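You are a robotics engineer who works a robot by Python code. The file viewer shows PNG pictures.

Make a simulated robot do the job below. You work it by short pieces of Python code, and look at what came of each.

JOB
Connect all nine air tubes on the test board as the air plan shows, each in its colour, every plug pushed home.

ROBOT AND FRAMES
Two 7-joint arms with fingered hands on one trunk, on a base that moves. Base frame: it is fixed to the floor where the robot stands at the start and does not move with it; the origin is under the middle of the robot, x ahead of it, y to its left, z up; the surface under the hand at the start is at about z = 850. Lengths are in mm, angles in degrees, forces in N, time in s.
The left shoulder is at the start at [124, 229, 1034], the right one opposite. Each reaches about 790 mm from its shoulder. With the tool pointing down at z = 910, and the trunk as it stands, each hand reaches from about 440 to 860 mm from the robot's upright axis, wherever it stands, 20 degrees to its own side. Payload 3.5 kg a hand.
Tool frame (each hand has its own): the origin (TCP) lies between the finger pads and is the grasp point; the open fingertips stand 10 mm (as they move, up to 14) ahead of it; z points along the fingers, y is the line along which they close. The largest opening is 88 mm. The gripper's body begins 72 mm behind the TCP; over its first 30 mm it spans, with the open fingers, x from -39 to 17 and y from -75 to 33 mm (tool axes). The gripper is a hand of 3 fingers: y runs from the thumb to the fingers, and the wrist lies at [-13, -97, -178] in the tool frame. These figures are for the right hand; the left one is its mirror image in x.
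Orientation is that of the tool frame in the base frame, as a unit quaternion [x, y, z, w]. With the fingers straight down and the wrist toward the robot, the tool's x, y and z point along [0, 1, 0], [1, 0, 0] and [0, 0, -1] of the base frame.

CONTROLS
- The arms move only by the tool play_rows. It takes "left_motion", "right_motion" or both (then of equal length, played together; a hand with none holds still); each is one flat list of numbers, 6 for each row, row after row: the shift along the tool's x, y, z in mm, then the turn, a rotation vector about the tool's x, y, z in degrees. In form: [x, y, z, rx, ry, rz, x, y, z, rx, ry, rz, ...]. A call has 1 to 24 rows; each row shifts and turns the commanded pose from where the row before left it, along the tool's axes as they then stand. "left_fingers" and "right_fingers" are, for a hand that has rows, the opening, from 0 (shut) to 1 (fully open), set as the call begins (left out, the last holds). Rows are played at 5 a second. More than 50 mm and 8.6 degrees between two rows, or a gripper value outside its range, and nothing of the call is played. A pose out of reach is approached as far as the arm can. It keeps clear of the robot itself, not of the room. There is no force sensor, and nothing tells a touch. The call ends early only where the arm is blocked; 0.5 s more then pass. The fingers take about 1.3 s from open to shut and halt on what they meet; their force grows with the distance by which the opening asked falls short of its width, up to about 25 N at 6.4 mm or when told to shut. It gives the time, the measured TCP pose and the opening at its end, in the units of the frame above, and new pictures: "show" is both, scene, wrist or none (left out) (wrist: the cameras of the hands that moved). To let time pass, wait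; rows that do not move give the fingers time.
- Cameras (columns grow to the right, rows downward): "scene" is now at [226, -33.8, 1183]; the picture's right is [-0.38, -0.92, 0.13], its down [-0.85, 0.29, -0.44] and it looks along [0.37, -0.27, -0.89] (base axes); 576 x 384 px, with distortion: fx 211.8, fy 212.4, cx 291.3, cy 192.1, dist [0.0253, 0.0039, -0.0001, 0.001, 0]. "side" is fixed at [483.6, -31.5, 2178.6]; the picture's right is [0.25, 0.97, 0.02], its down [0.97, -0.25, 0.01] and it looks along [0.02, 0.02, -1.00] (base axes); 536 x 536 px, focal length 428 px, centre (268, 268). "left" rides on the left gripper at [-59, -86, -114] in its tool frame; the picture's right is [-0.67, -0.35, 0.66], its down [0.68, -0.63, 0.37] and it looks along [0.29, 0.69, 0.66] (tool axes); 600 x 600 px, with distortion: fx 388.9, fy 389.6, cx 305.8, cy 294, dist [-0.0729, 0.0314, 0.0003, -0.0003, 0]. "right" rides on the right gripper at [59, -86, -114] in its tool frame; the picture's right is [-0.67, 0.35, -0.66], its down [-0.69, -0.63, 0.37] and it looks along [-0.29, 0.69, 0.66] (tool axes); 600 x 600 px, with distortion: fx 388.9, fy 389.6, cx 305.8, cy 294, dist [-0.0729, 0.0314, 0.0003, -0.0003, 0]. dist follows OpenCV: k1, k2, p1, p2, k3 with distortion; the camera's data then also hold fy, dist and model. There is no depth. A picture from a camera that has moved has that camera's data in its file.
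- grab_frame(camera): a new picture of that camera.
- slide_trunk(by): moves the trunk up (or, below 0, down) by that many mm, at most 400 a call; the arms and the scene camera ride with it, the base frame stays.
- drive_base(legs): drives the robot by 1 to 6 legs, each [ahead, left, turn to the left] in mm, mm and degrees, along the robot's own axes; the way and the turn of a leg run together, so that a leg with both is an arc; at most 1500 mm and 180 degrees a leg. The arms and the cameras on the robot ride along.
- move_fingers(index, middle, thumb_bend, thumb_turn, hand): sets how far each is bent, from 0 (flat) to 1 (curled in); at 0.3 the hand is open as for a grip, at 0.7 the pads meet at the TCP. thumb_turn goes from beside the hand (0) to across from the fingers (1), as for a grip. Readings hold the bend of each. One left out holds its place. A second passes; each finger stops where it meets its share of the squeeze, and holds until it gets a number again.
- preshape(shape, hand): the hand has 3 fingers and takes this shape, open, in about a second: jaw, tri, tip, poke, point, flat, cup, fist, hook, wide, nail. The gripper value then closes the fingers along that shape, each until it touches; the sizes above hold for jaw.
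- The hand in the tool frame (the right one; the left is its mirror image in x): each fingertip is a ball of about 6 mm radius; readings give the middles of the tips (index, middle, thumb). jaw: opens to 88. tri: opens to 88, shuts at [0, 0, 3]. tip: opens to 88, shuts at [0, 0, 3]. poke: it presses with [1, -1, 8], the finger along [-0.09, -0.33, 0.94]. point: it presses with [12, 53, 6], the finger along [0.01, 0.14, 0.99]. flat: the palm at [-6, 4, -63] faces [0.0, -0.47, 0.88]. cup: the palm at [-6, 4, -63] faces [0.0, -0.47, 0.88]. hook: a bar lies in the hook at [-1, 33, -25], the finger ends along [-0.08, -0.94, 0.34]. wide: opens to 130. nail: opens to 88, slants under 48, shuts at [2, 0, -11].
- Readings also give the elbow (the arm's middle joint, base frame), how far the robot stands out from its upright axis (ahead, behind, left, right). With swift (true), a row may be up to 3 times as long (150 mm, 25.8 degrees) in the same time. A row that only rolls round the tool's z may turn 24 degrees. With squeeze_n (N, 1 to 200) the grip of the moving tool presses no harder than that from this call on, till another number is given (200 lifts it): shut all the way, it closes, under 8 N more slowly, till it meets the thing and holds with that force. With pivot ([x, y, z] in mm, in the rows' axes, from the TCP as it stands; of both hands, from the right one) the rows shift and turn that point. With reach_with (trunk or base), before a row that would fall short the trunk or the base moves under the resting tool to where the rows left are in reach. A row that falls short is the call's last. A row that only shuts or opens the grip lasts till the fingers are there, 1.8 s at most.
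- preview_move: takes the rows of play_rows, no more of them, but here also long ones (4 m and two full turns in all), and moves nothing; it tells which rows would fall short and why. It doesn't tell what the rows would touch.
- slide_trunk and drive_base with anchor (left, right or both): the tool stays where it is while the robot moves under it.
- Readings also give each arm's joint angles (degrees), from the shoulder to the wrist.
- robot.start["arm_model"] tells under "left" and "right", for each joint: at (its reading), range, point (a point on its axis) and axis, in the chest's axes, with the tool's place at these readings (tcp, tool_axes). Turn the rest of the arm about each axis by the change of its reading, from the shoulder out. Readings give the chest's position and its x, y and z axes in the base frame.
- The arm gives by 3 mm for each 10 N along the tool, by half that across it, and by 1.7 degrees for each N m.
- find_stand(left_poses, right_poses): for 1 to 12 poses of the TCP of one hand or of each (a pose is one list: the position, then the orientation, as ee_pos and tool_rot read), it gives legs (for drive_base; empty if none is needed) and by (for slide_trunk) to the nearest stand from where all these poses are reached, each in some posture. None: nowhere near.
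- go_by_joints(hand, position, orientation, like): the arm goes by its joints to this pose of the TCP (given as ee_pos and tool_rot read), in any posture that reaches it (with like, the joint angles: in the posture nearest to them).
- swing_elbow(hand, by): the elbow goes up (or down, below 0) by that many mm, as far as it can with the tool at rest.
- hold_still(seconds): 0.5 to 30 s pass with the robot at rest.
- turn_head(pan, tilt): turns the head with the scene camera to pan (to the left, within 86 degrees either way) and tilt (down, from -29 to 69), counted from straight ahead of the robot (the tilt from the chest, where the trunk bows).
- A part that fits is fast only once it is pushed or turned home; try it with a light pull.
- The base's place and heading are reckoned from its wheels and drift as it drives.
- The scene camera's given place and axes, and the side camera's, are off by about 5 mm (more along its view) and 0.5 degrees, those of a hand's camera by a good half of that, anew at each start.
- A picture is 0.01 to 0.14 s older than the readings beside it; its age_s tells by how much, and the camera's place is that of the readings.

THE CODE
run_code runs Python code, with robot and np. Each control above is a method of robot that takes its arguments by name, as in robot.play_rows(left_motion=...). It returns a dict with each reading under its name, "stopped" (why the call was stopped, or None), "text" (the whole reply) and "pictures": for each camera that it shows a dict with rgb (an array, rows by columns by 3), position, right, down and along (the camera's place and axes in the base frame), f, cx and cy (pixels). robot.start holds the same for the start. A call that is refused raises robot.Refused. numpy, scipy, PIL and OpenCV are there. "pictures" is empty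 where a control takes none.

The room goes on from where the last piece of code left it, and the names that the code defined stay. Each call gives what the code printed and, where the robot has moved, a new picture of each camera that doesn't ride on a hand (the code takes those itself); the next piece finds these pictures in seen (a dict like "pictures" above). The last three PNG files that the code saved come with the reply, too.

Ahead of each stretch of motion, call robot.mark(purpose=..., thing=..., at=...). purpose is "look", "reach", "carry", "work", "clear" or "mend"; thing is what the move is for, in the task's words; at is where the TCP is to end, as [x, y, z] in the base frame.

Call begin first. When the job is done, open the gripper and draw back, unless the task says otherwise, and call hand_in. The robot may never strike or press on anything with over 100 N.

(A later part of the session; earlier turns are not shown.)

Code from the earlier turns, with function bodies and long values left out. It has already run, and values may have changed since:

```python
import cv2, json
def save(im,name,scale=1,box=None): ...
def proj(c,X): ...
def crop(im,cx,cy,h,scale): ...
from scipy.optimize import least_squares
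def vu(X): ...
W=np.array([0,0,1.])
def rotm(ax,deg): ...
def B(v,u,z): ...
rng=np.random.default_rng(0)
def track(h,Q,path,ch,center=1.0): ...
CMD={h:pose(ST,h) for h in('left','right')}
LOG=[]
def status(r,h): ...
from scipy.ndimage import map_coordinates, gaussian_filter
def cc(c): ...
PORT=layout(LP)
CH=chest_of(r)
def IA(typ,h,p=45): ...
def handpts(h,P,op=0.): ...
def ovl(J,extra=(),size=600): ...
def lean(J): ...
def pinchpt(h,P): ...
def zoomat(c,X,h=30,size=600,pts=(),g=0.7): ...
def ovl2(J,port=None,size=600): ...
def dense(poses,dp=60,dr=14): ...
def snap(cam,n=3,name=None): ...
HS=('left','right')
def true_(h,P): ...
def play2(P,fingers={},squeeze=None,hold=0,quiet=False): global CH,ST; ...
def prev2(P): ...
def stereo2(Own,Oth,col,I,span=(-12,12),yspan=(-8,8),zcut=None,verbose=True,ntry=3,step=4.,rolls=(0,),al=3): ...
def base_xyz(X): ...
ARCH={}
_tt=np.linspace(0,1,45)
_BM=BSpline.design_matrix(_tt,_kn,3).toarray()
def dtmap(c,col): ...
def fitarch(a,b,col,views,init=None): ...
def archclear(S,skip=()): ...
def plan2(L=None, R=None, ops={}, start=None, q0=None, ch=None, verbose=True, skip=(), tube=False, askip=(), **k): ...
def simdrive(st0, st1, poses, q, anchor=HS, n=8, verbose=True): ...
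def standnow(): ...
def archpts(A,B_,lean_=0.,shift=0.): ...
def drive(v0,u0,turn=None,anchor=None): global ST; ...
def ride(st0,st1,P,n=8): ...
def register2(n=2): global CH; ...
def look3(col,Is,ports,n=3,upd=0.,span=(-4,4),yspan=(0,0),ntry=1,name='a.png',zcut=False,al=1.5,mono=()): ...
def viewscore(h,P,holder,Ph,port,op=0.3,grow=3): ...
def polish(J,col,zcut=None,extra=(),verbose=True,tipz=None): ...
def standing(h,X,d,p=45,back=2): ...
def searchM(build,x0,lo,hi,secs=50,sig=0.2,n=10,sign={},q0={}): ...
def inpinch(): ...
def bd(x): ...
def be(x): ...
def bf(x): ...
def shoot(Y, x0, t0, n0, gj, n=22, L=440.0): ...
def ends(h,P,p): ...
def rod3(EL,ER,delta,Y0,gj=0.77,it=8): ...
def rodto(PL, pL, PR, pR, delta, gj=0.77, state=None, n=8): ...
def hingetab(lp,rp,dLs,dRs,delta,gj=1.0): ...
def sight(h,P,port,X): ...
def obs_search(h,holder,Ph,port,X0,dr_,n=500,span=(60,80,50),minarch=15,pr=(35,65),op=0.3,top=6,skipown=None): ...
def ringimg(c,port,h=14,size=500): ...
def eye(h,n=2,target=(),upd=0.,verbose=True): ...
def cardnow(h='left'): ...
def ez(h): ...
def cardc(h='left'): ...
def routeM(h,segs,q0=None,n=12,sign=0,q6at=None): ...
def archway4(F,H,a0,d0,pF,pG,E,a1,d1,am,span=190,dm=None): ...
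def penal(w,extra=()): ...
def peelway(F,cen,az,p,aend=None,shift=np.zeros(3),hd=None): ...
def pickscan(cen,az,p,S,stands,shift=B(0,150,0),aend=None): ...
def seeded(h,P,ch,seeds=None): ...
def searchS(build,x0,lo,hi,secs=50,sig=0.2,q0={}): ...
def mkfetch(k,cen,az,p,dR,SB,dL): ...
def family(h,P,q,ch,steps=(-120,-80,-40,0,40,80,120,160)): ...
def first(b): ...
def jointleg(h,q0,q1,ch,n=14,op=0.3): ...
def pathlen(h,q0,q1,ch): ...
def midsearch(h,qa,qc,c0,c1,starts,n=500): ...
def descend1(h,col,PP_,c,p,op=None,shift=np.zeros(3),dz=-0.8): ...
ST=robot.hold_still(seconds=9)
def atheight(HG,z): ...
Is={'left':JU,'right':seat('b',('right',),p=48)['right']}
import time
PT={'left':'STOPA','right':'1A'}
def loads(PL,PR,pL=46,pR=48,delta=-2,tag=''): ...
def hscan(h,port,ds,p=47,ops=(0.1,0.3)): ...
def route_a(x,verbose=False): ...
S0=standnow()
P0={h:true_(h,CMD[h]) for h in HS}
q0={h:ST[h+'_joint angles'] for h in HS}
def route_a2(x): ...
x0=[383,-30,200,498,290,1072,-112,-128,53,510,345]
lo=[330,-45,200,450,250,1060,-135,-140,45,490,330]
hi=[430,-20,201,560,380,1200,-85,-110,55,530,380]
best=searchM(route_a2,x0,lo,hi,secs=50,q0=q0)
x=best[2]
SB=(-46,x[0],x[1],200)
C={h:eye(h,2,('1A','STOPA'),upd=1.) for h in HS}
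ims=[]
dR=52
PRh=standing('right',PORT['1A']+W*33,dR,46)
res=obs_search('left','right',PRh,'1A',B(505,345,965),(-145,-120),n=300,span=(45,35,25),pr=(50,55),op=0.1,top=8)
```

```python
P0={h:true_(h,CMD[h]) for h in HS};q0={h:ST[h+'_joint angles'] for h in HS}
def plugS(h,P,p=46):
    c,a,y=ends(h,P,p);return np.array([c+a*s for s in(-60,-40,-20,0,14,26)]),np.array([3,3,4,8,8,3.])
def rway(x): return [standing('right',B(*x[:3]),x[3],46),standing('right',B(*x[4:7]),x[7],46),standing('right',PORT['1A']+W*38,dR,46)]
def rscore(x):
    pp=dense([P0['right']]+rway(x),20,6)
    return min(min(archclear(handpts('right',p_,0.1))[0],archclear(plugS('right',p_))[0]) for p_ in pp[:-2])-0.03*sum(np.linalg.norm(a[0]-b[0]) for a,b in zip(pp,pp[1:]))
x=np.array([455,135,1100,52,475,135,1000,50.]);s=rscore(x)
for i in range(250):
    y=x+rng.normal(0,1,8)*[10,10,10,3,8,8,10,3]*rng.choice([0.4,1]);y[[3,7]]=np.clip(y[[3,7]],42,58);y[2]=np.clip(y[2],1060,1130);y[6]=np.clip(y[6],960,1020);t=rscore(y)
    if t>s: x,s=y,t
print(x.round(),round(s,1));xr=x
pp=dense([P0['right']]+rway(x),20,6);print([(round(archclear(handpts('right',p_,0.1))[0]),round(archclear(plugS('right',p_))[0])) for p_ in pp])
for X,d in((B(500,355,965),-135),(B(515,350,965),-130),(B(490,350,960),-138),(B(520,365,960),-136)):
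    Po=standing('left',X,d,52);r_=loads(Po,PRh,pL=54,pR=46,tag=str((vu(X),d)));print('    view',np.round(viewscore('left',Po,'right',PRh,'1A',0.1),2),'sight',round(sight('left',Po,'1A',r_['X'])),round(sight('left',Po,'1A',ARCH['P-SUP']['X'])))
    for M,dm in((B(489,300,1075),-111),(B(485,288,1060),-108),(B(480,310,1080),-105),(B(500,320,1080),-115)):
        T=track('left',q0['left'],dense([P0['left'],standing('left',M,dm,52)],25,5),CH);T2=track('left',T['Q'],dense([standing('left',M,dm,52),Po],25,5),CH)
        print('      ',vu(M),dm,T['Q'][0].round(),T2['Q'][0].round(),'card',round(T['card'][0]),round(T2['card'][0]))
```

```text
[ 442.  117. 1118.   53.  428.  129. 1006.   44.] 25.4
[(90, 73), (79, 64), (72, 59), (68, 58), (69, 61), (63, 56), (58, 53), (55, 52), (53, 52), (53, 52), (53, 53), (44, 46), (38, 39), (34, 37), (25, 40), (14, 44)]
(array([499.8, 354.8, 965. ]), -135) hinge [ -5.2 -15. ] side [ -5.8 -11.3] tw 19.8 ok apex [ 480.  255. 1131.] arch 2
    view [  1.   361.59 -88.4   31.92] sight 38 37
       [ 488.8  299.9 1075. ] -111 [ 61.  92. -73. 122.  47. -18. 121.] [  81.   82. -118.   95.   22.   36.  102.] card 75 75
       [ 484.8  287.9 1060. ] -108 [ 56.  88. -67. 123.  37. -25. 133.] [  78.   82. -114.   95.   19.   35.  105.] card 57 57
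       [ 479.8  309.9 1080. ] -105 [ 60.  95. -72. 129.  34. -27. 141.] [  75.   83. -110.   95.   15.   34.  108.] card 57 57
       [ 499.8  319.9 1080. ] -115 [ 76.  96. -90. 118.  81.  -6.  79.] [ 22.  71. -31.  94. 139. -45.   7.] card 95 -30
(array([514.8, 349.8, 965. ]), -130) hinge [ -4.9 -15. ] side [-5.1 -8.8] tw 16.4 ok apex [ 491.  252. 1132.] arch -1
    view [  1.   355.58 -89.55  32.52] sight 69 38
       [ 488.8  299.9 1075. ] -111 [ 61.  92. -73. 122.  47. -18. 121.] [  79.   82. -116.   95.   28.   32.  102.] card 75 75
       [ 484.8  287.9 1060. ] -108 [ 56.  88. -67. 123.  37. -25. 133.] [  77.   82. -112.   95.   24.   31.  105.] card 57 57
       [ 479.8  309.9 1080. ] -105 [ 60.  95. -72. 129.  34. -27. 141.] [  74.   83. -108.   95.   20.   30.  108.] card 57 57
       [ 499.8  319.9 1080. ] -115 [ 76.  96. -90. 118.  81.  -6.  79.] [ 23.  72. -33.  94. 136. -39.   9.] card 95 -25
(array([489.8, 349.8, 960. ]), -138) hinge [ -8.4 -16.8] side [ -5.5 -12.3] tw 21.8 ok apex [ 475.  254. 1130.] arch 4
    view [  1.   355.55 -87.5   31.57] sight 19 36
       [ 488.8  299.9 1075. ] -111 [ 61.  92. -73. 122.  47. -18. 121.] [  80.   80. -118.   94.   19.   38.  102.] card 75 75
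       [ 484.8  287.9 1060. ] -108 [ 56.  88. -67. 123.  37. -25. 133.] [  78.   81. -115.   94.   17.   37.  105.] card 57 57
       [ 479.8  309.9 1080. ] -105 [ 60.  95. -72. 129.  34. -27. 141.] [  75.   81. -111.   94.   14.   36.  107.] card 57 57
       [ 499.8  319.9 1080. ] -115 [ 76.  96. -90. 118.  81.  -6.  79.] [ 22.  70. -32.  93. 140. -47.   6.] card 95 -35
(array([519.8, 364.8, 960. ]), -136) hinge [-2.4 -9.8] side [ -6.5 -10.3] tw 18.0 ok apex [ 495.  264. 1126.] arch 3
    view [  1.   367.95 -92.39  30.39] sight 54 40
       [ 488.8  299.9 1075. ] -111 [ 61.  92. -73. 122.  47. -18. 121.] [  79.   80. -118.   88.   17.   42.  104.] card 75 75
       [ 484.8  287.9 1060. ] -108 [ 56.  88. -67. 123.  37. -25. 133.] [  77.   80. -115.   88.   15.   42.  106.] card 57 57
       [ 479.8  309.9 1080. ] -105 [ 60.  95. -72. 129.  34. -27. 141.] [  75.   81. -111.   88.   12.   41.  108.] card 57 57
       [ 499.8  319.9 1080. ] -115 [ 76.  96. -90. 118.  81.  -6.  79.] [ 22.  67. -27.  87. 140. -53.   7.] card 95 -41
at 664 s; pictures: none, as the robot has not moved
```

```python
P,info,q1=plan2([standing('left',B(488,298,1075),-110,52)],[standing('right',B(440,117,1095),51,46)],tube=True,dr=5)
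if prev2(P):
    robot.mark(purpose='carry',thing='blue tube for 1A - STOP A',at=base_xyz(PORT['1A']+W*38))
    play2(P);print(cardc())
    C={h:eye(h,2,('1A','STOPA'),upd=1.) for h in HS};ims=[]
    for h in HS:
        J=stereo2(C[h],None,'b',Is[h],(-10,10),(-6,6),rolls=(0,12,-12),verbose=False);print(h,'p %.1f'%J['p'],J['sup']);Is[h]=J;ims.append(ovl(J,size=520))
    inpinch();save(np.hstack(ims),'a.png');save(np.hstack([C[h]['rgb'] for h in HS]),'b.png')
```

```text
left {'err': 0.0, 'mg': 21, 'ez': 1273, 'card': 70, 'self': 228, 'clear': ('index/plugP', 171.6, 5), 'q': [62, 92, -73, 123, 43, -19, 126], 'arch': (113, 'P-SUP', 5), 'archend': 113}
   right {'err': 0.0, 'mg': 46, 'ez': 1114, 'card': 190, 'self': 178, 'clear': ('index/plug3A', 165.7, 5), 'q': [61, 29, -42, 98, 60, -73, 107], 'arch': (61, '3A-GRIPA', 5), 'archend': 61}
   {'gap': (172, 5), 'rows': 5, 'tube': [(193, 112), (191, 104), (189, 89), (188, 78), (187, 72), (187, 71)]}
every row is in reach
left vu [ 489.6  300.9 1081. ] meas-cmd(vu) [-0.6 -3.5  1.9] rot [0.2 0.1 0.1] w 11.8 q [ 66  94 -78 124  40 -17 128] elbow [ 389.4  718.5 1285.9] t 665.7 stopped: None
right vu [ 438.7  115.5 1097.5] meas-cmd(vu) [-7.4 -5.5  8.2] rot [ 0.2  0.2 -0.1] w 9.6 q [ 62  29 -44  99  60 -72 109] elbow [  28.7  -55.1 1115.7] t 665.7 stopped: None
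74.24460625072317
left fix by 1A 1B 2A 2B 3B STOPA LIFTB true-cmd [-1.7 -2.9 -0.1]
right fix by 1A 1B 2A 2B 3B STOPA LIFTA true-cmd [-7.7 -5.8  8.9]
left p 45.9 0.6308988594712117
right p 42.1 0.5652217270258595
left centre-pinch in tool [ 0.4 -0.   2.6] along 2.1 yaw 3.3
right centre-pinch in tool [3.1 0.3 0.1] along -2.0 yaw -9.9
at 666 s; pictures: scene, side, a.png, b.png
```

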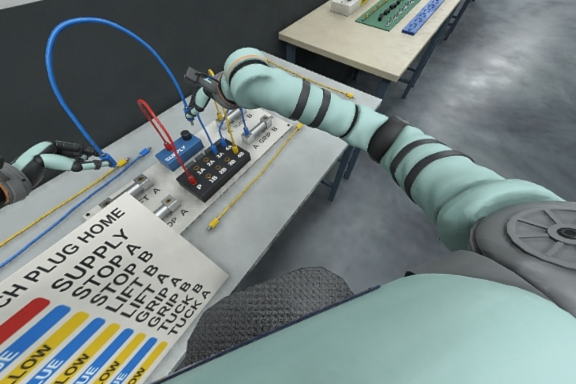

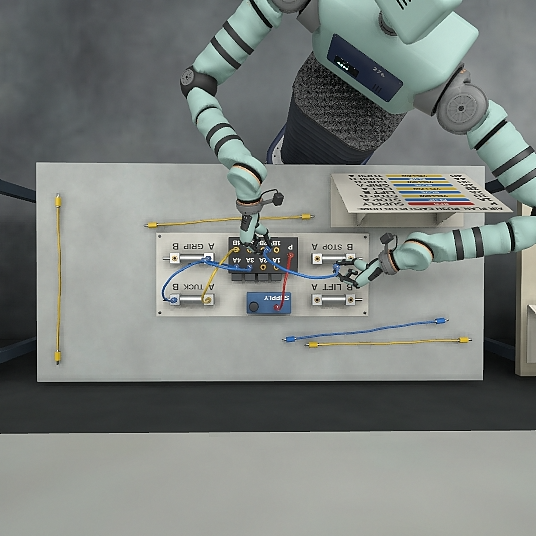

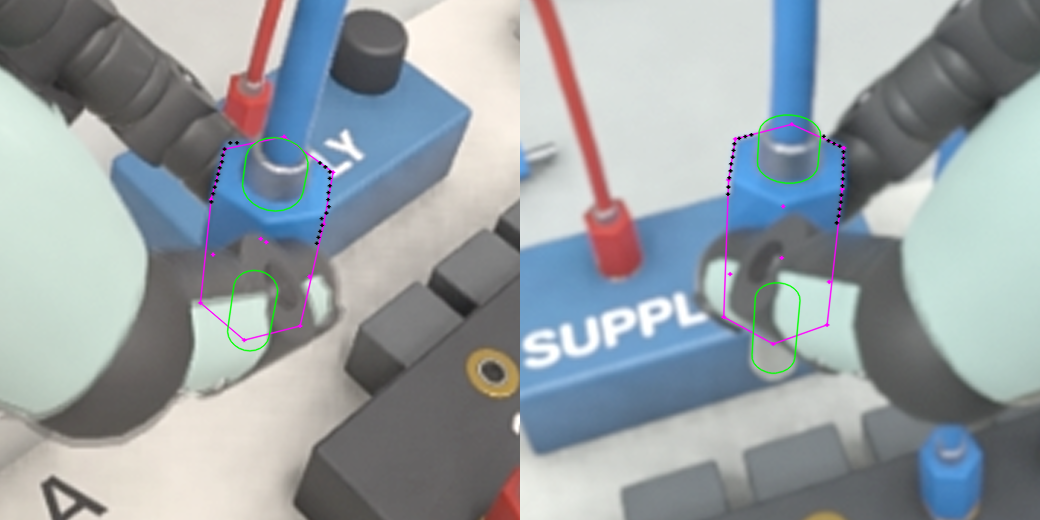

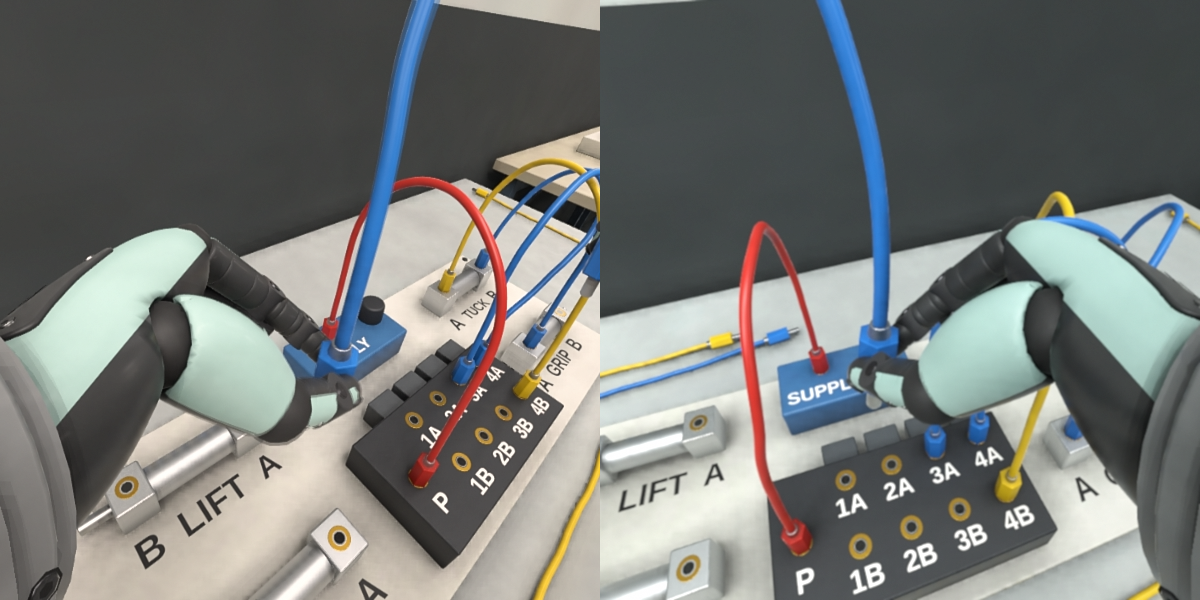

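```python
Po=standing('left',B(515,358,965),-131,48)
P,info,q1=plan2([standing('left',B(495,320,1020),-118,48),Po],[standing('right',B(436,126,1006),46,44),standing('right',PORT['1A']+W*40,50,44)],tube=True,dr=5,dp=30)
loads(Po,P['right'][-1],48,44)
if prev2(P) and info['left']['card']>30:
    play2(P);print(cardc())
    Is['right']=IA('A','right',44)|{k:Is['right'][k] for k in('R','c','a','tip')}
    Js=look3('b',{'right':Is['right']},PT,3,upd=1.,span=(-8,8),yspan=(-6,6))
    save(np.hstack([Js['right']['pic']['rgb'],Js['right']['pic2']['rgb']]),'b.png')
```

```text
left {'err': 0.0, 'mg': 22, 'ez': 1276, 'card': 70, 'self': 233, 'clear': ('thumb/stop', 71.3, 7), 'q': [81, 84, -117, 97, 23, 29, 104], 'arch': (117, 'P-SUP', 1), 'archend': 164}
   right {'err': 0.0, 'mg': 36, 'ez': 1054, 'card': 124, 'self': 126, 'clear': ('thumb/plugP', 29.0, 7), 'q': [54, 13, -50, 74, 38, -51, 99], 'arch': (17, '3A-GRIPA', 7), 'archend': 17}
   {'gap': (174, 0), 'rows': 7, 'tube': [(188, 71), (191, 65), (195, 58), (200, 54), (203, 43), (205, 22), (208, 0), (209, 4)]}
 hinge [ -3.  -11.3] side [-6.3 -9.1] tw 17.5 ok apex [ 495.  262. 1133.] arch 1
every row is in reach
left vu [517.1 359.6 970.5] meas-cmd(vu) [-1.  -2.5  1.8] rot [0.2 0.6 0.1] w 9.5 q [  83   84 -119   97   24   29  104] elbow [ 417.1  672.9 1285. ] t 668.3 stopped: None
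right vu [491.2 149.  939.3] meas-cmd(vu) [-5.4 -4.8  8.1] rot [ 0.3  0.1 -0. ] w 8.1 q [ 56  14 -54  74  38 -50 103] elbow [  55.7   13.9 1061.7] t 668.3 stopped: None
92.59579580511371
right tip-1A [ 1.8 -0.3 20. ] (coarse [ 1.3  0.7 20.2] ) lean [-5.5 -8.3] p 54.1 yaw 1.2 along -4.5 sup [0.2  0.54] med 0.37 true-cmd [-6.7 -4.7  9.2] nfix 5 7
at 668 s; pictures: scene, side, a.png, b.png
```

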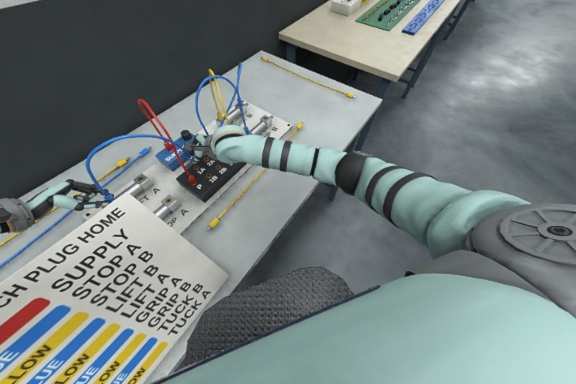

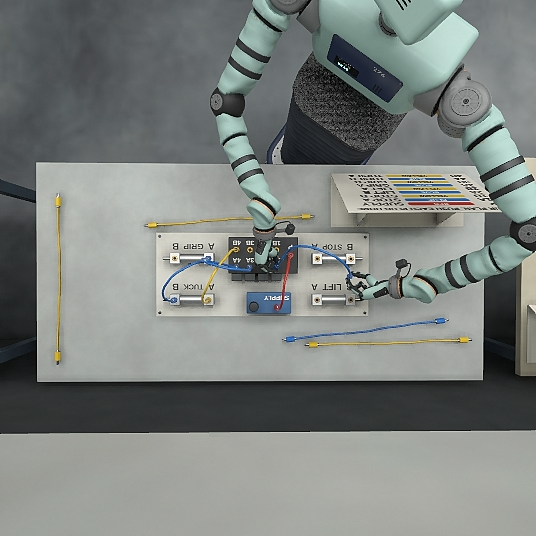

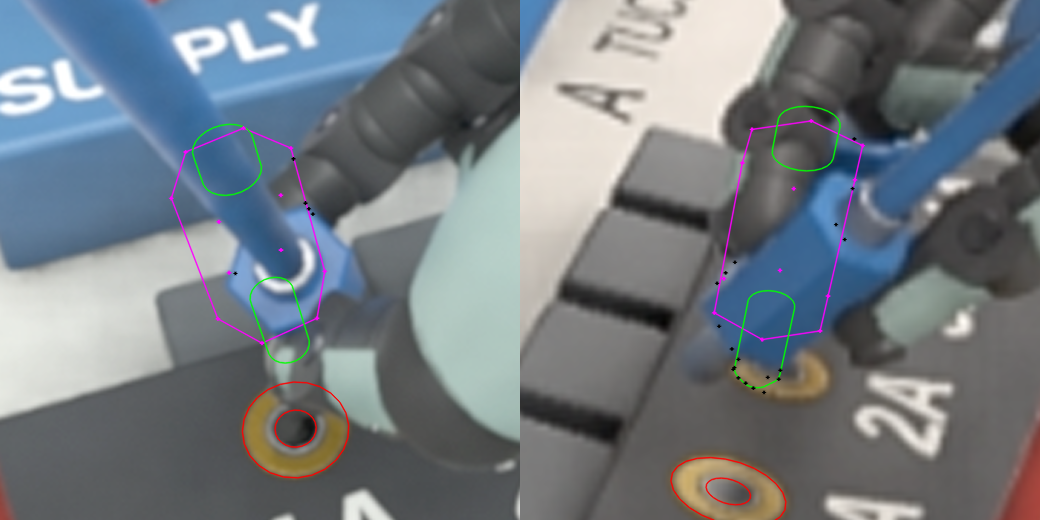

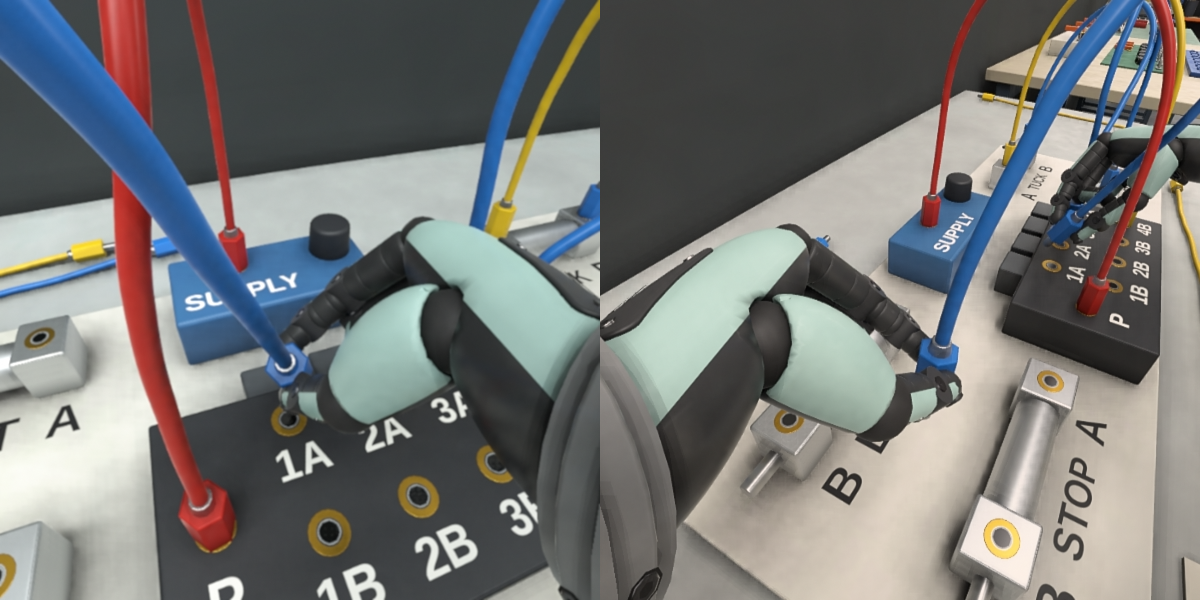

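```python
C={h:eye(h,3,('1A','STOPA'),verbose=False) for h in HS};sc=snap('scene',4);sd=snap('side',4)
print(ST['right_fingertips'],ST['left_fingertips'],ST['right_grip_width'])
import inspect;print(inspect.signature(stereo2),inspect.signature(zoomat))
X=pinchpt('right',C['right']['tool'])
save(np.hstack([zoomat(sc,B(480,250,1050),150,750) if False else cv2.resize(crop(sc,150,165,90,4),(750,750)),cv2.resize(crop(sd,305,265,75,5),(750,750))]),'c.png')
save(np.hstack([cv2.resize(crop(C['right'],295,370,70,5),(700,700)),cv2.resize(crop(C['left'],480,215,70,5),(700,700))]),'b.png')
```

```text
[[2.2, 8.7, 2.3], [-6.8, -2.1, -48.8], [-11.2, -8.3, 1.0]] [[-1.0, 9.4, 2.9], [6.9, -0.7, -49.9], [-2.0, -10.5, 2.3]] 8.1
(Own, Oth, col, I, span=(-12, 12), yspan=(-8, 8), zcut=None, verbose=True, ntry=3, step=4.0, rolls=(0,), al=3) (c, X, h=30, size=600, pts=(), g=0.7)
at 668 s; pictures: c.png, b.png
```

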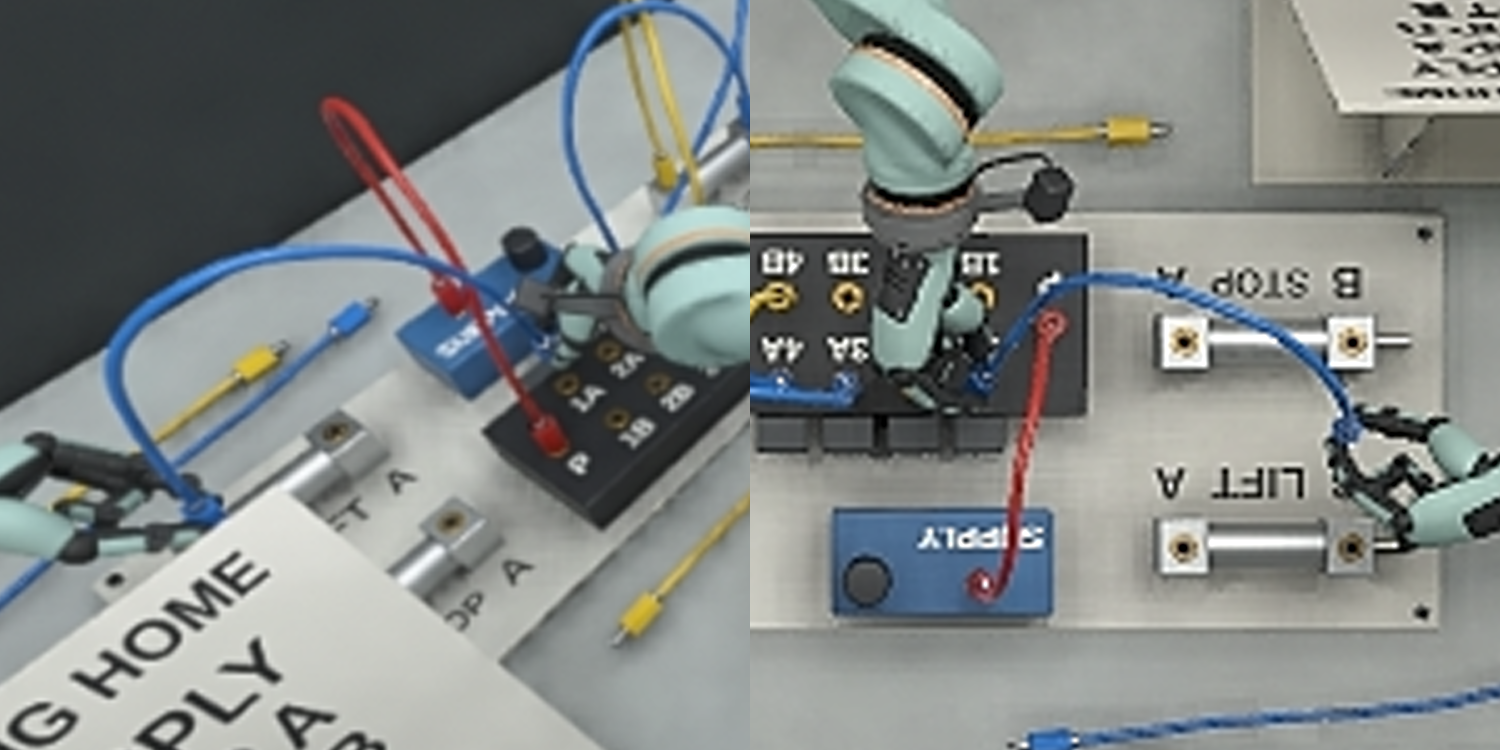

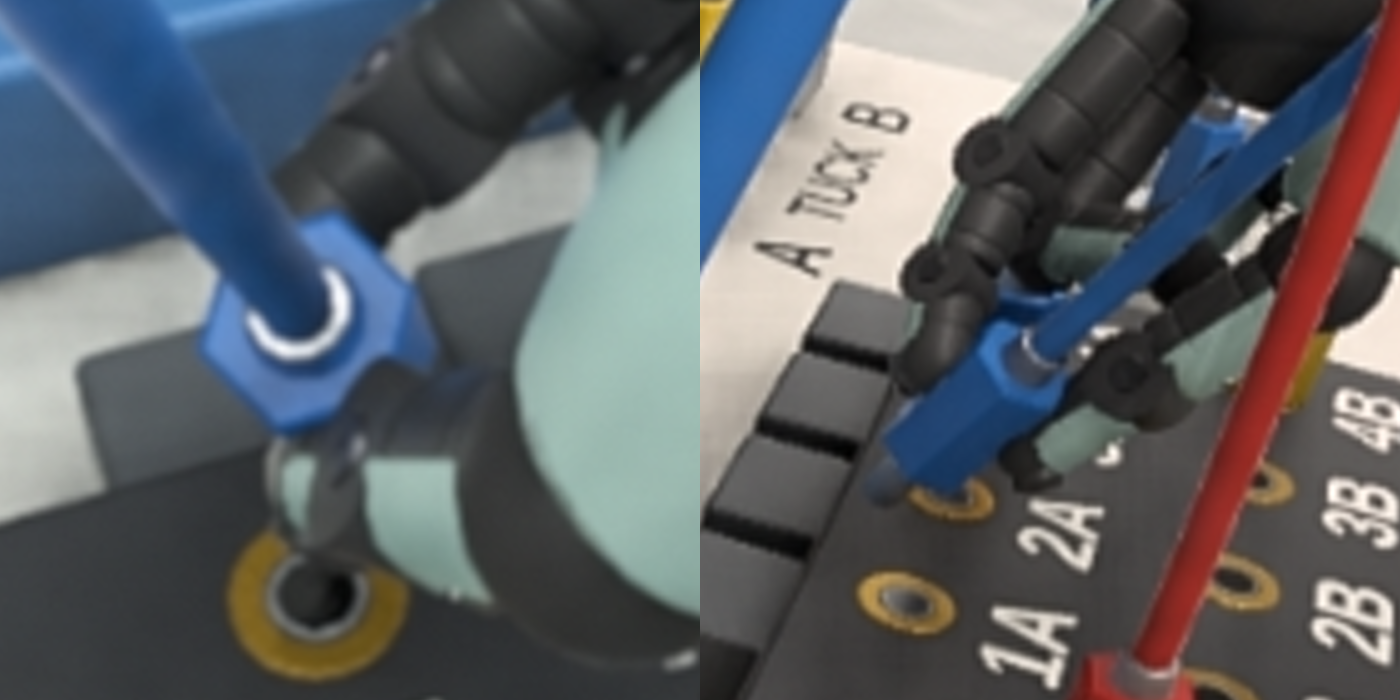

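```python
import re
print(LOG[-1][:2500]);print(len(LOG))
```

```text
time_s: 668.3
left_ee_pos: [594.5, 200.5, 970.5]
left_tool_rot: [0.879, 0.257, -0.386, 0.112]
left_grip_width: 9.5
left_shape: tip
left_bend: [0.66, 1.0, 0.65, 1.0]
left_fingertips: [[-1.0, 9.4, 2.9], [6.9, -0.7, -49.9], [-2.0, -10.5, 2.3]]
left_joint angles: [82.8, 84.1, -118.7, 97.2, 23.5, 29.1, 104.0]
left_elbow: [574.2, 545.3, 1285.0]
right_ee_pos: [510.6, 5.5, 939.3]
right_tool_rot: [0.887, 0.27, 0.359, -0.111]
right_grip_width: 8.1
right_shape: tip
right_bend: [0.7, 1.0, 0.66, 1.0]
right_fingertips: [[2.2, 8.7, 2.3], [-6.8, -2.1, -48.8], [-11.2, -8.3, 1.0]]
right_joint angles: [55.9, 14.4, -53.8, 74.0, 38.0, -50.0, 102.7]
right_elbow: [57.4, -0.7, 1061.7]
left joints allow a turn about the tool's z of: [100.0, -30.0]
right joints allow a turn about the tool's z of: [80.0, -80.0]
trunk travel left (down, up): [-306.0, 148.0]
robot x, y, heading: [62.2, 381.6, -51.2]
stands out: [603.0, 256.0, 572.0, 318.0]
chest position: [61.4, 388.5, 1230.7]
chest axes: [[0.6244, -0.7785, -0.0631], [0.78, 0.6257, -0.0016], [0.0407, -0.0483, 0.998]]
head pan, tilt: [-20.0, 55.0]
234
at 668 s; pictures: none, as the robot has not moved
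```

```python
import ast
def gv(t,k):
    m=re.search('^'+k+r': (.*)$',t,re.M);return ast.literal_eval(m.group(1)) if m else None
for t in LOG[-150:]:
    ts=gv(t,'time_s');o=[]
    for h in HS:
        f=np.array(gv(t,h+'_fingertips'));w_=gv(t,h+'_grip_width');o.append('%s i%5.1f t%5.1f z%4.1f/%4.1f'%(h[0],f[0,0],f[2,0],f[0,2],f[2,2]) if np.linalg.norm(f[0]-f[2])<26 else ' '*25)
    if any(x.strip() for x in o): print(ts,*o,sep=' | ')
```

```text
248.6 | l i -4.9 t  1.2 z 2.3/ 0.2 |                          
257.5 | l i -0.8 t  0.2 z 4.2/ 2.6 | r i -0.2 t  0.2 z 3.0/ 1.9
260.4 | l i -0.9 t -1.0 z 4.5/ 2.8 | r i  1.7 t  0.2 z 2.7/ 1.9
266.3 | l i -0.9 t -1.0 z 4.5/ 2.8 | r i  1.7 t  0.2 z 2.7/ 1.9
268.6 | l i -1.5 t -1.0 z 3.1/ 2.8 | r i  1.7 t  0.2 z 2.7/ 1.9
270.1 | l i -1.5 t -1.0 z 3.1/ 2.8 | r i  1.7 t  0.2 z 2.7/ 1.9
271.4 | l i -1.5 t -1.7 z 3.1/ 2.1 | r i  1.7 t  1.2 z 2.7/ 1.7
272.0 | l i -1.5 t -2.5 z 3.1/ 2.5 | r i  1.7 t  1.2 z 2.7/ 1.7
272.8 | l i -1.5 t -2.5 z 3.1/ 2.5 | r i  1.7 t  1.2 z 2.7/ 1.7
273.7 | l i -0.2 t  0.5 z 3.7/ 1.5 | r i  1.0 t -0.9 z 3.1/ 2.2
274.5 | l i -0.8 t  0.9 z 2.7/ 2.4 | r i  1.0 t -2.6 z 3.1/ 1.7
275.3 | l i  0.8 t -0.6 z 2.8/ 2.8 | r i  1.0 t -2.5 z 3.1/ 1.5
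276.2 | l i -0.8 t -1.8 z 2.8/ 1.2 | r i  0.8 t  2.1 z 3.1/ 1.3
277.0 | l i -0.8 t -1.6 z 2.8/ 1.8 | r i  1.3 t  0.5 z 2.7/ 2.4
300.1 | l i -1.2 t -2.9 z 2.5/ 1.8 | r i  0.9 t -0.8 z 3.5/ 2.0
304.4 | l i -3.2 t  6.1 z-0.7/ 0.4 | r i  0.8 t  3.1 z 3.6/ 3.0
317.6 |                           | r i  3.2 t -1.1 z 3.5/ 1.1
331.9 | l i  0.6 t -0.9 z 3.1/ 1.8 | r i  1.2 t  0.2 z 2.3/ 1.7
336.2 | l i  0.4 t -0.1 z 3.1/ 1.7 | r i -0.1 t  1.8 z 3.4/ 2.2
337.9 | l i -1.1 t  0.8 z 2.0/ 1.9 | r i  2.8 t  1.8 z 3.6/ 2.2
340.1 | l i -0.3 t  0.2 z 4.2/ 1.0 | r i -0.4 t  2.5 z 1.9/ 1.8
341.0 | l i -0.3 t  0.2 z 4.2/ 1.0 | r i  0.7 t  0.8 z 3.8/ 1.7
342.8 | l i -0.3 t  1.8 z 4.2/ 2.7 | r i  0.7 t  0.9 z 3.8/ 1.7
343.8 | l i -0.3 t -1.0 z 4.2/ 1.9 | r i  0.7 t  1.6 z 3.8/ 2.0
345.6 | l i -0.9 t -1.0 z 3.5/ 1.9 | r i  0.7 t  1.6 z 3.8/ 2.0
347.8 | l i -4.9 t  1.9 z 2.9/ 2.0 | r i  5.0 t -0.1 z 2.4/ 3.1
349.8 | l i  0.1 t -4.6 z 2.3/ 2.3 | r i  5.0 t  3.7 z 2.4/ 2.6
351.3 | l i  0.1 t -1.2 z 2.3/ 2.1 | r i  5.0 t  3.7 z 2.4/ 2.6
353.2 | l i  0.1 t  0.6 z 2.3/ 2.6 | r i  2.7 t  5.1 z 3.1/ 2.5
355.3 | l i -0.6 t  0.2 z 2.6/ 2.2 | r i  0.4 t  3.8 z 3.3/ 2.0
356.9 | l i  0.1 t  0.2 z 3.3/ 2.2 | r i  0.4 t  2.0 z 3.3/ 2.5
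357.9 | l i  0.1 t  0.2 z 3.3/ 2.2 | r i  0.4 t  2.0 z 3.3/ 2.5
358.8 | l i -0.3 t  1.0 z 3.8/ 2.3 | r i  0.4 t -0.3 z 3.3/ 3.0
360.8 | l i  0.0 t  5.5 z 2.9/ 1.1 | r i  0.4 t -0.3 z 3.3/ 3.0
361.3 | l i  0.0 t  5.9 z 2.9/ 0.8 | r i  0.4 t -0.3 z 3.3/ 3.0
362.1 | l i -0.8 t  4.4 z 3.2/ 0.9 | r i  0.4 t -0.3 z 3.3/ 3.0
363.6 |                           | r i  0.4 t  1.1 z 3.3/ 2.7
364.9 |                           | r i  0.4 t  1.1 z 3.3/ 2.7
366.2 | l i -1.3 t  0.4 z 3.4/ 1.9 | r i  0.4 t  1.1 z 3.3/ 2.7
367.5 | l i -0.1 t  5.6 z 3.2/ 0.8 | r i  0.4 t  1.1 z 3.3/ 2.7
368.3 | l i -1.0 t  5.7 z 3.4/ 1.4 | r i  0.4 t -0.3 z 3.3/ 3.0
368.7 | l i -1.0 t  5.6 z 3.4/ 1.5 | r i  0.4 t -0.3 z 3.3/ 3.0
369.6 | l i -2.4 t  3.2 z 3.5/ 1.9 | r i  0.4 t -0.3 z 3.3/ 3.0
370.6 | l i -1.9 t  7.1 z 2.6/ 1.2 | r i  0.4 t -0.3 z 3.3/ 3.0
371.2 | l i -1.4 t  5.0 z 2.6/ 0.6 | r i  0.4 t -0.3 z 3.3/ 3.0
372.7 |                           | r i -0.5 t  0.3 z 3.9/ 3.1
374.3 |                           | r i -0.5 t  0.1 z 3.9/ 1.9
375.8 |                           | r i  0.4 t  1.7 z 3.1/ 2.0
376.5 |                           | r i  0.4 t  1.7 z 3.1/ 2.0
377.7 |                           | r i  0.4 t  1.7 z 3.1/ 2.0
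379.5 |                           | r i  1.6 t  2.9 z 3.0/ 1.9
380.4 |                           | r i  0.4 t  0.9 z 2.6/ 1.2
381.1 |                           | r i  0.3 t -1.1 z 2.7/ 1.7
400.5 | l i -0.4 t -0.4 z 4.3/ 2.2 | r i  0.4 t  0.3 z 4.0/ 2.3
404.7 | l i -0.4 t  0.1 z 2.9/ 2.0 | r i  0.4 t  0.7 z 4.0/ 2.0
406.9 | l i -1.6 t -1.7 z 3.3/ 1.6 | r i  0.4 t  0.7 z 4.0/ 2.0
411.5 | l i -1.2 t -1.3 z 4.3/ 2.2 | r i  0.3 t  0.8 z 4.7/ 1.8
413.2 | l i -1.2 t -1.3 z 4.3/ 2.2 | r i  0.3 t  1.3 z 4.7/ 1.7
414.6 | l i -1.2 t -1.3 z 4.3/ 2.2 | r i  0.3 t  1.3 z 4.7/ 1.7
416.9 | l i -1.2 t -1.3 z 4.3/ 2.2 | r i  0.3 t  0.0 z 4.7/ 2.1
418.2 | l i -1.2 t -1.3 z 4.3/ 2.2 | r i  0.3 t  1.2 z 4.7/ 1.5
419.9 | l i  0.1 t -3.4 z 4.0/ 2.1 | r i  0.1 t  1.8 z 5.0/ 1.7
421.0 | l i  0.1 t -0.5 z 4.0/ 2.6 | r i -0.3 t  1.0 z 4.6/ 1.8
439.7 |                           | r i -0.1 t  0.1 z 2.9/ 2.9
445.5 |                           | r i -0.1 t  0.1 z 2.9/ 2.9
471.1 |                           | r i  0.3 t  1.2 z 2.8/ 1.5
480.1 |                           | r i  0.3 t  1.2 z 2.8/ 1.5
487.9 |                           | r i  0.3 t  1.2 z 2.8/ 1.5
493.9 |                           | r i  0.3 t  1.2 z 2.8/ 1.5
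503.9 | l i -2.6 t  5.4 z 1.0/ 0.8 | r i  0.3 t -0.5 z 2.8/ 1.5
509.7 |                           | r i  0.3 t  1.1 z 2.8/ 2.0
521.9 |                           | r i -0.3 t  1.1 z 3.2/ 2.0
523.7 | l i -0.8 t  1.1 z 2.7/ 1.6 | r i -0.3 t -0.1 z 3.2/ 2.0
525.8 |                           | r i -0.3 t -0.1 z 3.2/ 2.0
526.6 |                           | r i -0.3 t -0.1 z 3.2/ 2.0
528.4 | l i -0.8 t  0.1 z 3.0/ 3.4 | r i -0.3 t  1.1 z 3.2/ 2.5
533.5 | l i -0.8 t -0.4 z 3.0/ 2.2 | r i  0.9 t  1.4 z 3.6/ 2.0
536.7 | l i -0.8 t  0.8 z 3.0/ 1.9 | r i  0.9 t  1.4 z 3.6/ 2.0
541.6 | l i -5.8 t -4.2 z 2.8/ 2.0 | r i -0.1 t -0.2 z 3.6/ 1.9
555.3 | l i -5.2 t -4.2 z 2.8/ 2.0 | r i  0.2 t -0.2 z 3.4/ 1.9
556.5 | l i -5.2 t -5.3 z 2.8/ 1.9 | r i  0.2 t -0.2 z 3.4/ 1.9
558.0 | l i -5.2 t -5.3 z 2.8/ 1.9 | r i  0.2 t  0.6 z 3.4/ 2.3
560.2 | l i -5.2 t -5.3 z 2.8/ 1.9 | r i  0.4 t  1.8 z 2.6/ 2.3
561.2 | l i -5.2 t -5.3 z 2.8/ 1.9 | r i  0.4 t  3.9 z 2.6/ 0.8
562.6 | l i -5.2 t -5.3 z 2.8/ 1.9 | r i  0.1 t -0.6 z 2.6/ 2.1
565.1 | l i  0.4 t -2.5 z 4.0/ 1.9 |                          
566.3 | l i  0.4 t -0.9 z 4.0/ 2.2 |                          
569.6 | l i  0.4 t -0.8 z 4.0/ 1.7 |                          
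576.0 | l i -0.6 t -2.4 z 2.8/ 1.6 |                          
579.2 | l i  0.4 t  0.1 z 3.7/ 1.9 |                          
580.7 | l i  0.4 t  0.1 z 3.7/ 1.6 |                          
583.4 | l i  0.4 t  0.1 z 3.7/ 1.6 |                          
584.2 | l i -1.3 t  0.1 z 4.1/ 1.6 |                          
585.7 | l i -1.3 t -1.1 z 3.2/ 1.7 |                          
586.8 | l i -1.3 t -1.6 z 3.2/ 1.9 |                          
587.5 | l i -1.3 t -2.9 z 3.2/ 2.0 |                          
588.4 | l i -1.3 t -1.3 z 3.2/ 1.6 |                          
604.0 | l i -1.3 t  0.2 z 2.6/ 2.0 |                          
609.2 | l i -1.1 t -1.1 z 3.0/ 2.8 |                          
614.9 | l i -1.6 t -2.7 z 3.1/ 1.8 |                          
639.3 | l i -0.4 t -1.5 z 3.1/ 2.1 |                          
646.5 | l i -0.4 t -1.5 z 3.1/ 2.1 |                          
648.7 | l i -0.4 t -1.5 z 3.1/ 2.1 | r i  2.1 t -2.8 z 2.6/ 1.4
651.4 | l i -0.8 t -1.5 z 3.4/ 2.1 |                          
652.3 | l i -0.8 t -1.5 z 3.4/ 2.1 |                          
653.6 | l i -0.8 t -1.5 z 3.4/ 2.1 | r i  0.5 t  0.0 z 2.7/ 1.9
659.6 | l i -1.8 t  3.0 z 2.5/ 2.2 | r i -0.4 t -0.3 z 3.0/ 2.0
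661.9 | l i -0.4 t -1.3 z 3.5/ 2.5 | r i -0.4 t -0.3 z 3.0/ 2.0
665.7 | l i -0.4 t -0.3 z 3.5/ 1.2 | r i  1.0 t -2.1 z 2.9/ 2.4
668.3 | l i -1.0 t -2.0 z 2.9/ 2.3 | r i  2.2 t-11.2 z 2.3/ 1.0
at 668 s; pictures: none, as the robot has not moved
```

```python
I0=IA('A','right',44);best=None
for yaw in(25,35,45):
  for dp in(-15,0,15):
    Rm=rotm([0,0,1],yaw)@rotm([0,1,0],dp);I=dict(c=I0['c']+np.array([-3,0,0.]),R=Rm@I0['R'],a=Rm@I0['a']);I['tip']=I['c']+27*I['a']
    J=stereo2(C['right'],C['left'],'b',I,(-4,4),(-4,4),rolls=(0,20,-20),ntry=1,verbose=False)
    print(yaw,dp,np.round(J['sups'],2),end='; ')
    if best is None or sum(J['sups'])>sum(best['sups']): best=J
best['port']='1A';K=polish(best,'b',None,verbose=False);a=K['a'];print('\n tip',vu(K['tw']-PORT['1A']),'lean',lean(K).round(1),'a',a.round(2),'c',K['c'].round(1),'p',K['p'])
T_=np.array(ST['right_fingertips'])[[0,2]];print('pads in plug frame',((T_-K['c'])@K['R']).round(1))
save(ovl2(K,'1A',600),'a.png');KR=K
def fitfree(col,views,A,ta,B_,tb,inits):
    ks=[cc(c) for c in views];dts=[dtmap(c,col) for c in views]
    def full(x): x=x.reshape(-1,3);return np.vstack([A+ta*18,A+ta*42,x,B_+tb*42,B_+tb*18])
    def res(x,cap):
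        X=_BM@full(x);o=[]
        for k,dt in zip(ks,dts):
            q=proj(k,X);ok=(q[:,0]>1)&(q[:,1]>1)&(q[:,0]<dt.shape[1]-2)&(q[:,1]<dt.shape[0]-2)&((X-k['position'])@k['along']>40);mm=np.linalg.norm(X-k['position'],axis=1)/k['f']
            d=np.clip(map_coordinates(dt,[q[:,1],q[:,0]],order=1,mode='nearest')*mm+2,0,None);o.append(np.where(ok,cap*np.tanh(d/cap),cap*0.3)/2)
        sl=np.linalg.norm(np.diff(X,axis=0),axis=1);return np.concatenate(o+[(sl-10)/2,[(sl.sum()-440)/2],np.diff(X,2,axis=0).ravel()*1.5])
    def ctrl(X): X=np.array([np.interp(_tt,np.linspace(0,1,len(X)),X[:,j]) for j in range(3)]).T;return np.linalg.lstsq(_BM,X,rcond=None)[0][2:-2].ravel()
    best=None
    for X in inits:
        x=ctrl(X)
        for cap in(30,10): s=least_squares(res,x,args=(cap,),max_nfev=20,x_scale=5.);x=s.x
        if best is None or s.cost<best.cost: best=s
    return _BM@full(best.x),best.cost
JL=stereo2(C['left'],None,'b',IA('A','left',46),(-10,10),(-8,8),rolls=(0,12,-12),verbose=False);print('left p',JL['p'],JL['a'].round(2),JL['sup'])
X,cost=fitfree('b',[sd,sc,C['left'],C['right']],KR['cw'],-KR['Rw'][:,2],JL['cw'],-JL['Rw'][:,2],[archpts(KR['cw'],JL['cw'],l_,0) for l_ in(-120,-80,80,120)])
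print(cost,[vu(x).round().astype(int).tolist() for x in X[::3]]);fitarch('P','SUP','r',[sd,sc,C['left'],C['right']],ARCH['P-SUP']['X'])
D=np.linalg.norm(X[:,None]-ARCH['P-SUP']['X'][None],axis=2);i,j=np.unravel_index(D.argmin(),D.shape);print('nearest to red',D.min(),vu(X[i]),vu(ARCH['P-SUP']['X'][j]))
```

```text
25 -15 [0.61 0.34]; 25 0 [0.65 0.21]; 25 15 [0.34 0.42]; 35 -15 [0.62 0.4 ]; 35 0 [0.56 0.23]; 35 15 [0.42 0.38]; 45 -15 [0.58 0.41]; 45 0 [0.46 0.23]; 45 15 [0.29 0.4 ]; 
 tip [-15.5   4.3  16.3] lean [-28.9   8.8] a [-0.74 -0.47  0.49] c [-4.  -2.5  2.8] p 56.671150465998736
pads in plug frame [[  2.4  -7.6 -10. ]
 [  2.4   5.6   7.2]]
left p 54.17141211731278 [ 0.81 -0.07  0.58] 0.8097348927157093
234.24431195687393 [[496, 147, 951], [492, 149, 975], [468, 160, 999], [448, 171, 1025], [439, 181, 1055], [437, 194, 1082], [438, 212, 1105], [441, 234, 1120], [450, 260, 1126], [462, 285, 1122], [476, 307, 1109], [489, 322, 1089], [500, 334, 1063], [508, 344, 1034], [513, 352, 1004]]
P SUP cost 274 apex [ 528.2  162.2 1108.9]
nearest to red 17.080316602702506 [ 447.5  170.9 1025.4] [ 458.8  183.2 1028.8]
at 668 s; pictures: a.png
```

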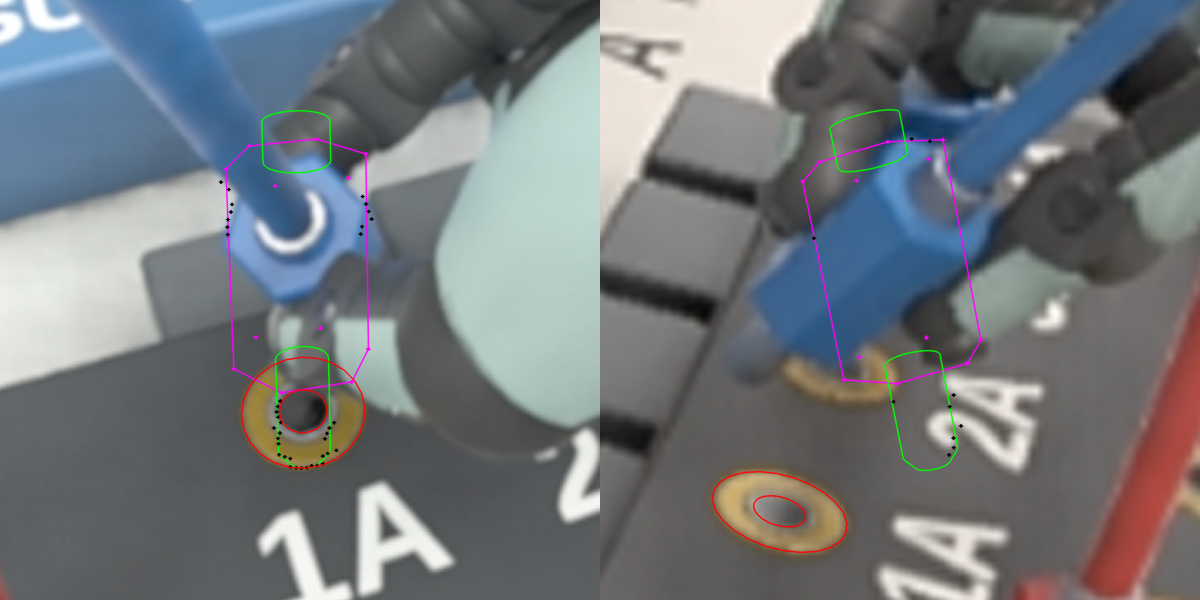

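```python
best=None
for yaw in(-25,-35,-45):
  for dp in(-15,0,15):
    Rm=rotm([0,0,1],yaw)@rotm([0,1,0],dp);I=dict(c=I0['c']+np.array([-3,0,0.]),R=Rm@I0['R'],a=Rm@I0['a']);I['tip']=I['c']+27*I['a']
    J=stereo2(C['right'],C['left'],'b',I,(-4,4),(-4,4),rolls=(0,20,-20),ntry=1,verbose=False)
    print(yaw,dp,np.round(J['sups'],2),end='; ')
    if best is None or sum(J['sups'])>sum(best['sups']): best=J
best['port']='1A';K=polish(best,'b',None,verbose=False);a=K['a'];print('\n tip',vu(K['tw']-PORT['1A']),'lean',lean(K).round(1),'a',a.round(2),'c',K['c'].round(1),'p',K['p'])
T_=np.array(ST['right_fingertips'])[[0,2]];print('pads in plug frame',((T_-K['c'])@K['R']).round(1))
save(ovl2(K,'1A',600),'a.png');KR=K
X,cost=fitfree('b',[sd,sc,C['left'],C['right']],KR['cw'],-KR['Rw'][:,2],JL['cw'],-JL['Rw'][:,2],[X])
print(cost,[vu(x).round().astype(int).tolist() for x in X[::3]])
D=np.linalg.norm(X[:,None]-ARCH['P-SUP']['X'][None],axis=2);i,j=np.unravel_index(D.argmin(),D.shape);print('nearest to red',D.min(),vu(X[i]),vu(ARCH['P-SUP']['X'][j]))
print('left lean',vu(JL['Rw'][:,2]*57.3))
```

```text
-25 -15 [0.72 0.64]; -25 0 [0.83 0.72]; -25 15 [0.84 0.72]; -35 -15 [0.82 0.75]; -35 0 [0.83 0.71]; -35 15 [0.76 0.72]; -45 -15 [0.32 0.71]; -45 0 [0.71 0.73]; -45 15 [0.59 0.74]; 
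 tip [10.9 -6.8 14.7] lean [ 24.2 -11.6] a [-0.54  0.45  0.71] c [-4.3  0.6  3.7] p 37.27302041515652
pads in plug frame [[10.  -3.  -0.9]
 [-9.8  5.9 -2.2]]
114.79857716251834 [[483, 152, 951], [470, 159, 978], [457, 166, 1007], [446, 174, 1036], [438, 183, 1064], [434, 197, 1089], [435, 216, 1110], [441, 239, 1125], [450, 264, 1130], [463, 289, 1125], [477, 310, 1112], [489, 324, 1090], [500, 335, 1064], [508, 344, 1034], [513, 352, 1004]]
nearest to red 15.036336875810571 [ 449.7  171.5 1026.6] [ 458.8  183.2 1028.8]
left lean [  1.1   7.8 -56.8]
at 668 s; pictures: a.png
```

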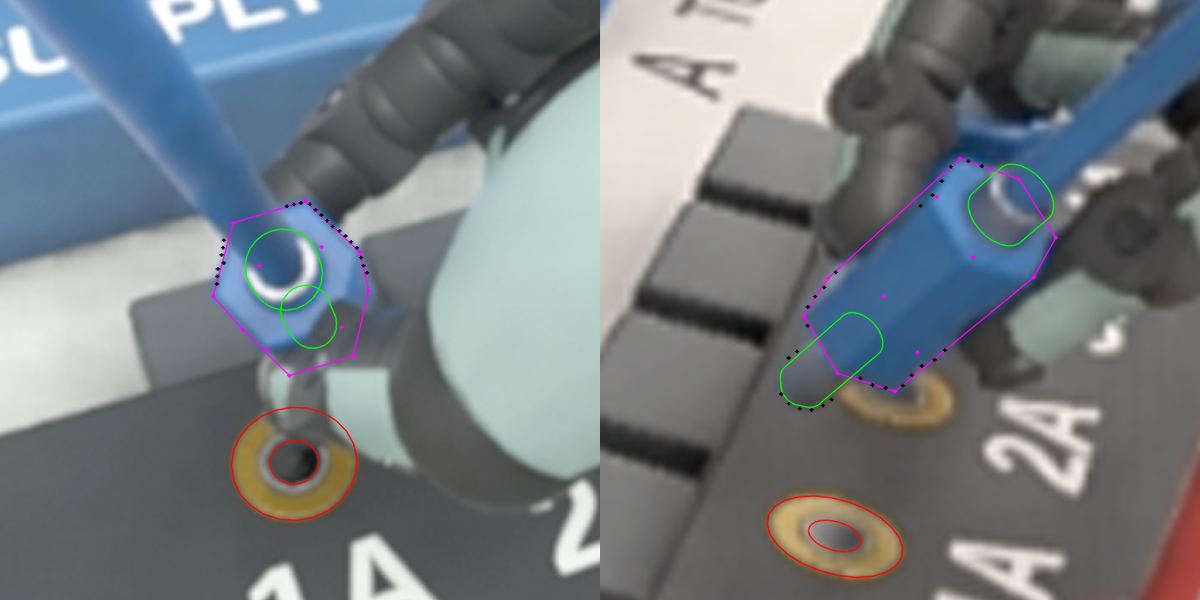

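```python
PRh=standing('right',PORT['1A']+W*31,52,41);P0={h:true_(h,CMD[h]) for h in HS};q0={h:ST[h+'_joint angles'] for h in HS}
st=rodto(standing('left',B(535,330,985),-124,50),52,PRh,41,-2,2.,n=12)['state']
def evalL(x,st,verbose=False):
    Po=standing('left',B(*x[:3]),x[3],x[4]);r_=rodto(Po,52,PRh,41,-2,2.,state=st,n=2)
    if r_['err']>0.01: return -1e9,None
    X=r_['X'];ac=archclear((X,np.full(len(X),3.)))[0];v_,dist,az,dip=viewscore('left',Po,'right',PRh,'1A',0.1);sg=min(sight('left',Po,'1A',X),sight('left',Po,'1A',ARCH['P-SUP']['X']))
    c_=0.02*r_['hinge'][1]**2+0.01*r_['hinge'][0]**2+0.12*r_['side'][1]**2+0.08*r_['side'][0]**2+0.03*r_['tw']**2+0.15*max(0,8-ac)**2+60*(1-v_)+max(0,15-sg)+0.06*(dist-320)
    if verbose: print(np.round(x),'hinge',r_['hinge'].round(1),'side',r_['side'].round(1),'tw %.1f arch %.0f view %.2f dist %.0f az %.0f dip %.0f sight %.0f cost %.1f'%(r_['tw'],ac,v_,dist,az,dip,sg,c_))
    return -c_,r_['state']
x=np.array([535,330,985,-124,50.]);s,st=evalL(x,st,True);t0=time.time()
while time.time()-t0<45:
    y=x+rng.normal(0,1,5)*[12,12,12,4,3]*rng.choice([0.4,1]);y=np.clip(y,[480,280,945,-145,42],[600,400,1060,-105,60]);t,s2=evalL(y,st)
    if t>s: x,s,st=y,t,s2
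evalL(x,st,True);Po=standing('left',B(*x[:3]),x[3],x[4]);plan2([Po],[PRh],dr=4,dp=20);
```

```text
[ 535.  330.  985. -124.   50.] hinge [ -2.8 -19.9] side [-2.9 -5.6] tw 10.8 arch 6 view 0.98 dist 346 az -91 dip 38 sight 39 cost 19.3
[ 600.  301.  945. -131.   60.] hinge [-2.2 -8.4] side [-0.8 -1.2] tw 2.0 arch 11 view 1.00 dist 323 az -110 dip 30 sight 60 cost 2.0
   left {'err': 0.0, 'mg': 31, 'ez': 1194, 'card': 43, 'self': 257, 'clear': ('index/lift', 46.4, 7), 'q': [68, 62, -104, 56, 11, 55, 115], 'arch': (134, 'P-SUP', 7), 'archend': 134}
   right {'err': 0.0, 'mg': 36, 'ez': 1063, 'card': 124, 'self': 131, 'clear': ('index/manifold', 26.7, 7), 'q': [56, 13, -53, 71, 41, -51, 97], 'arch': (14, '3A-GRIPA', 7), 'archend': 14}
   {'gap': (174, 5), 'rows': 7}
at 668 s; pictures: none, as the robot has not moved
```

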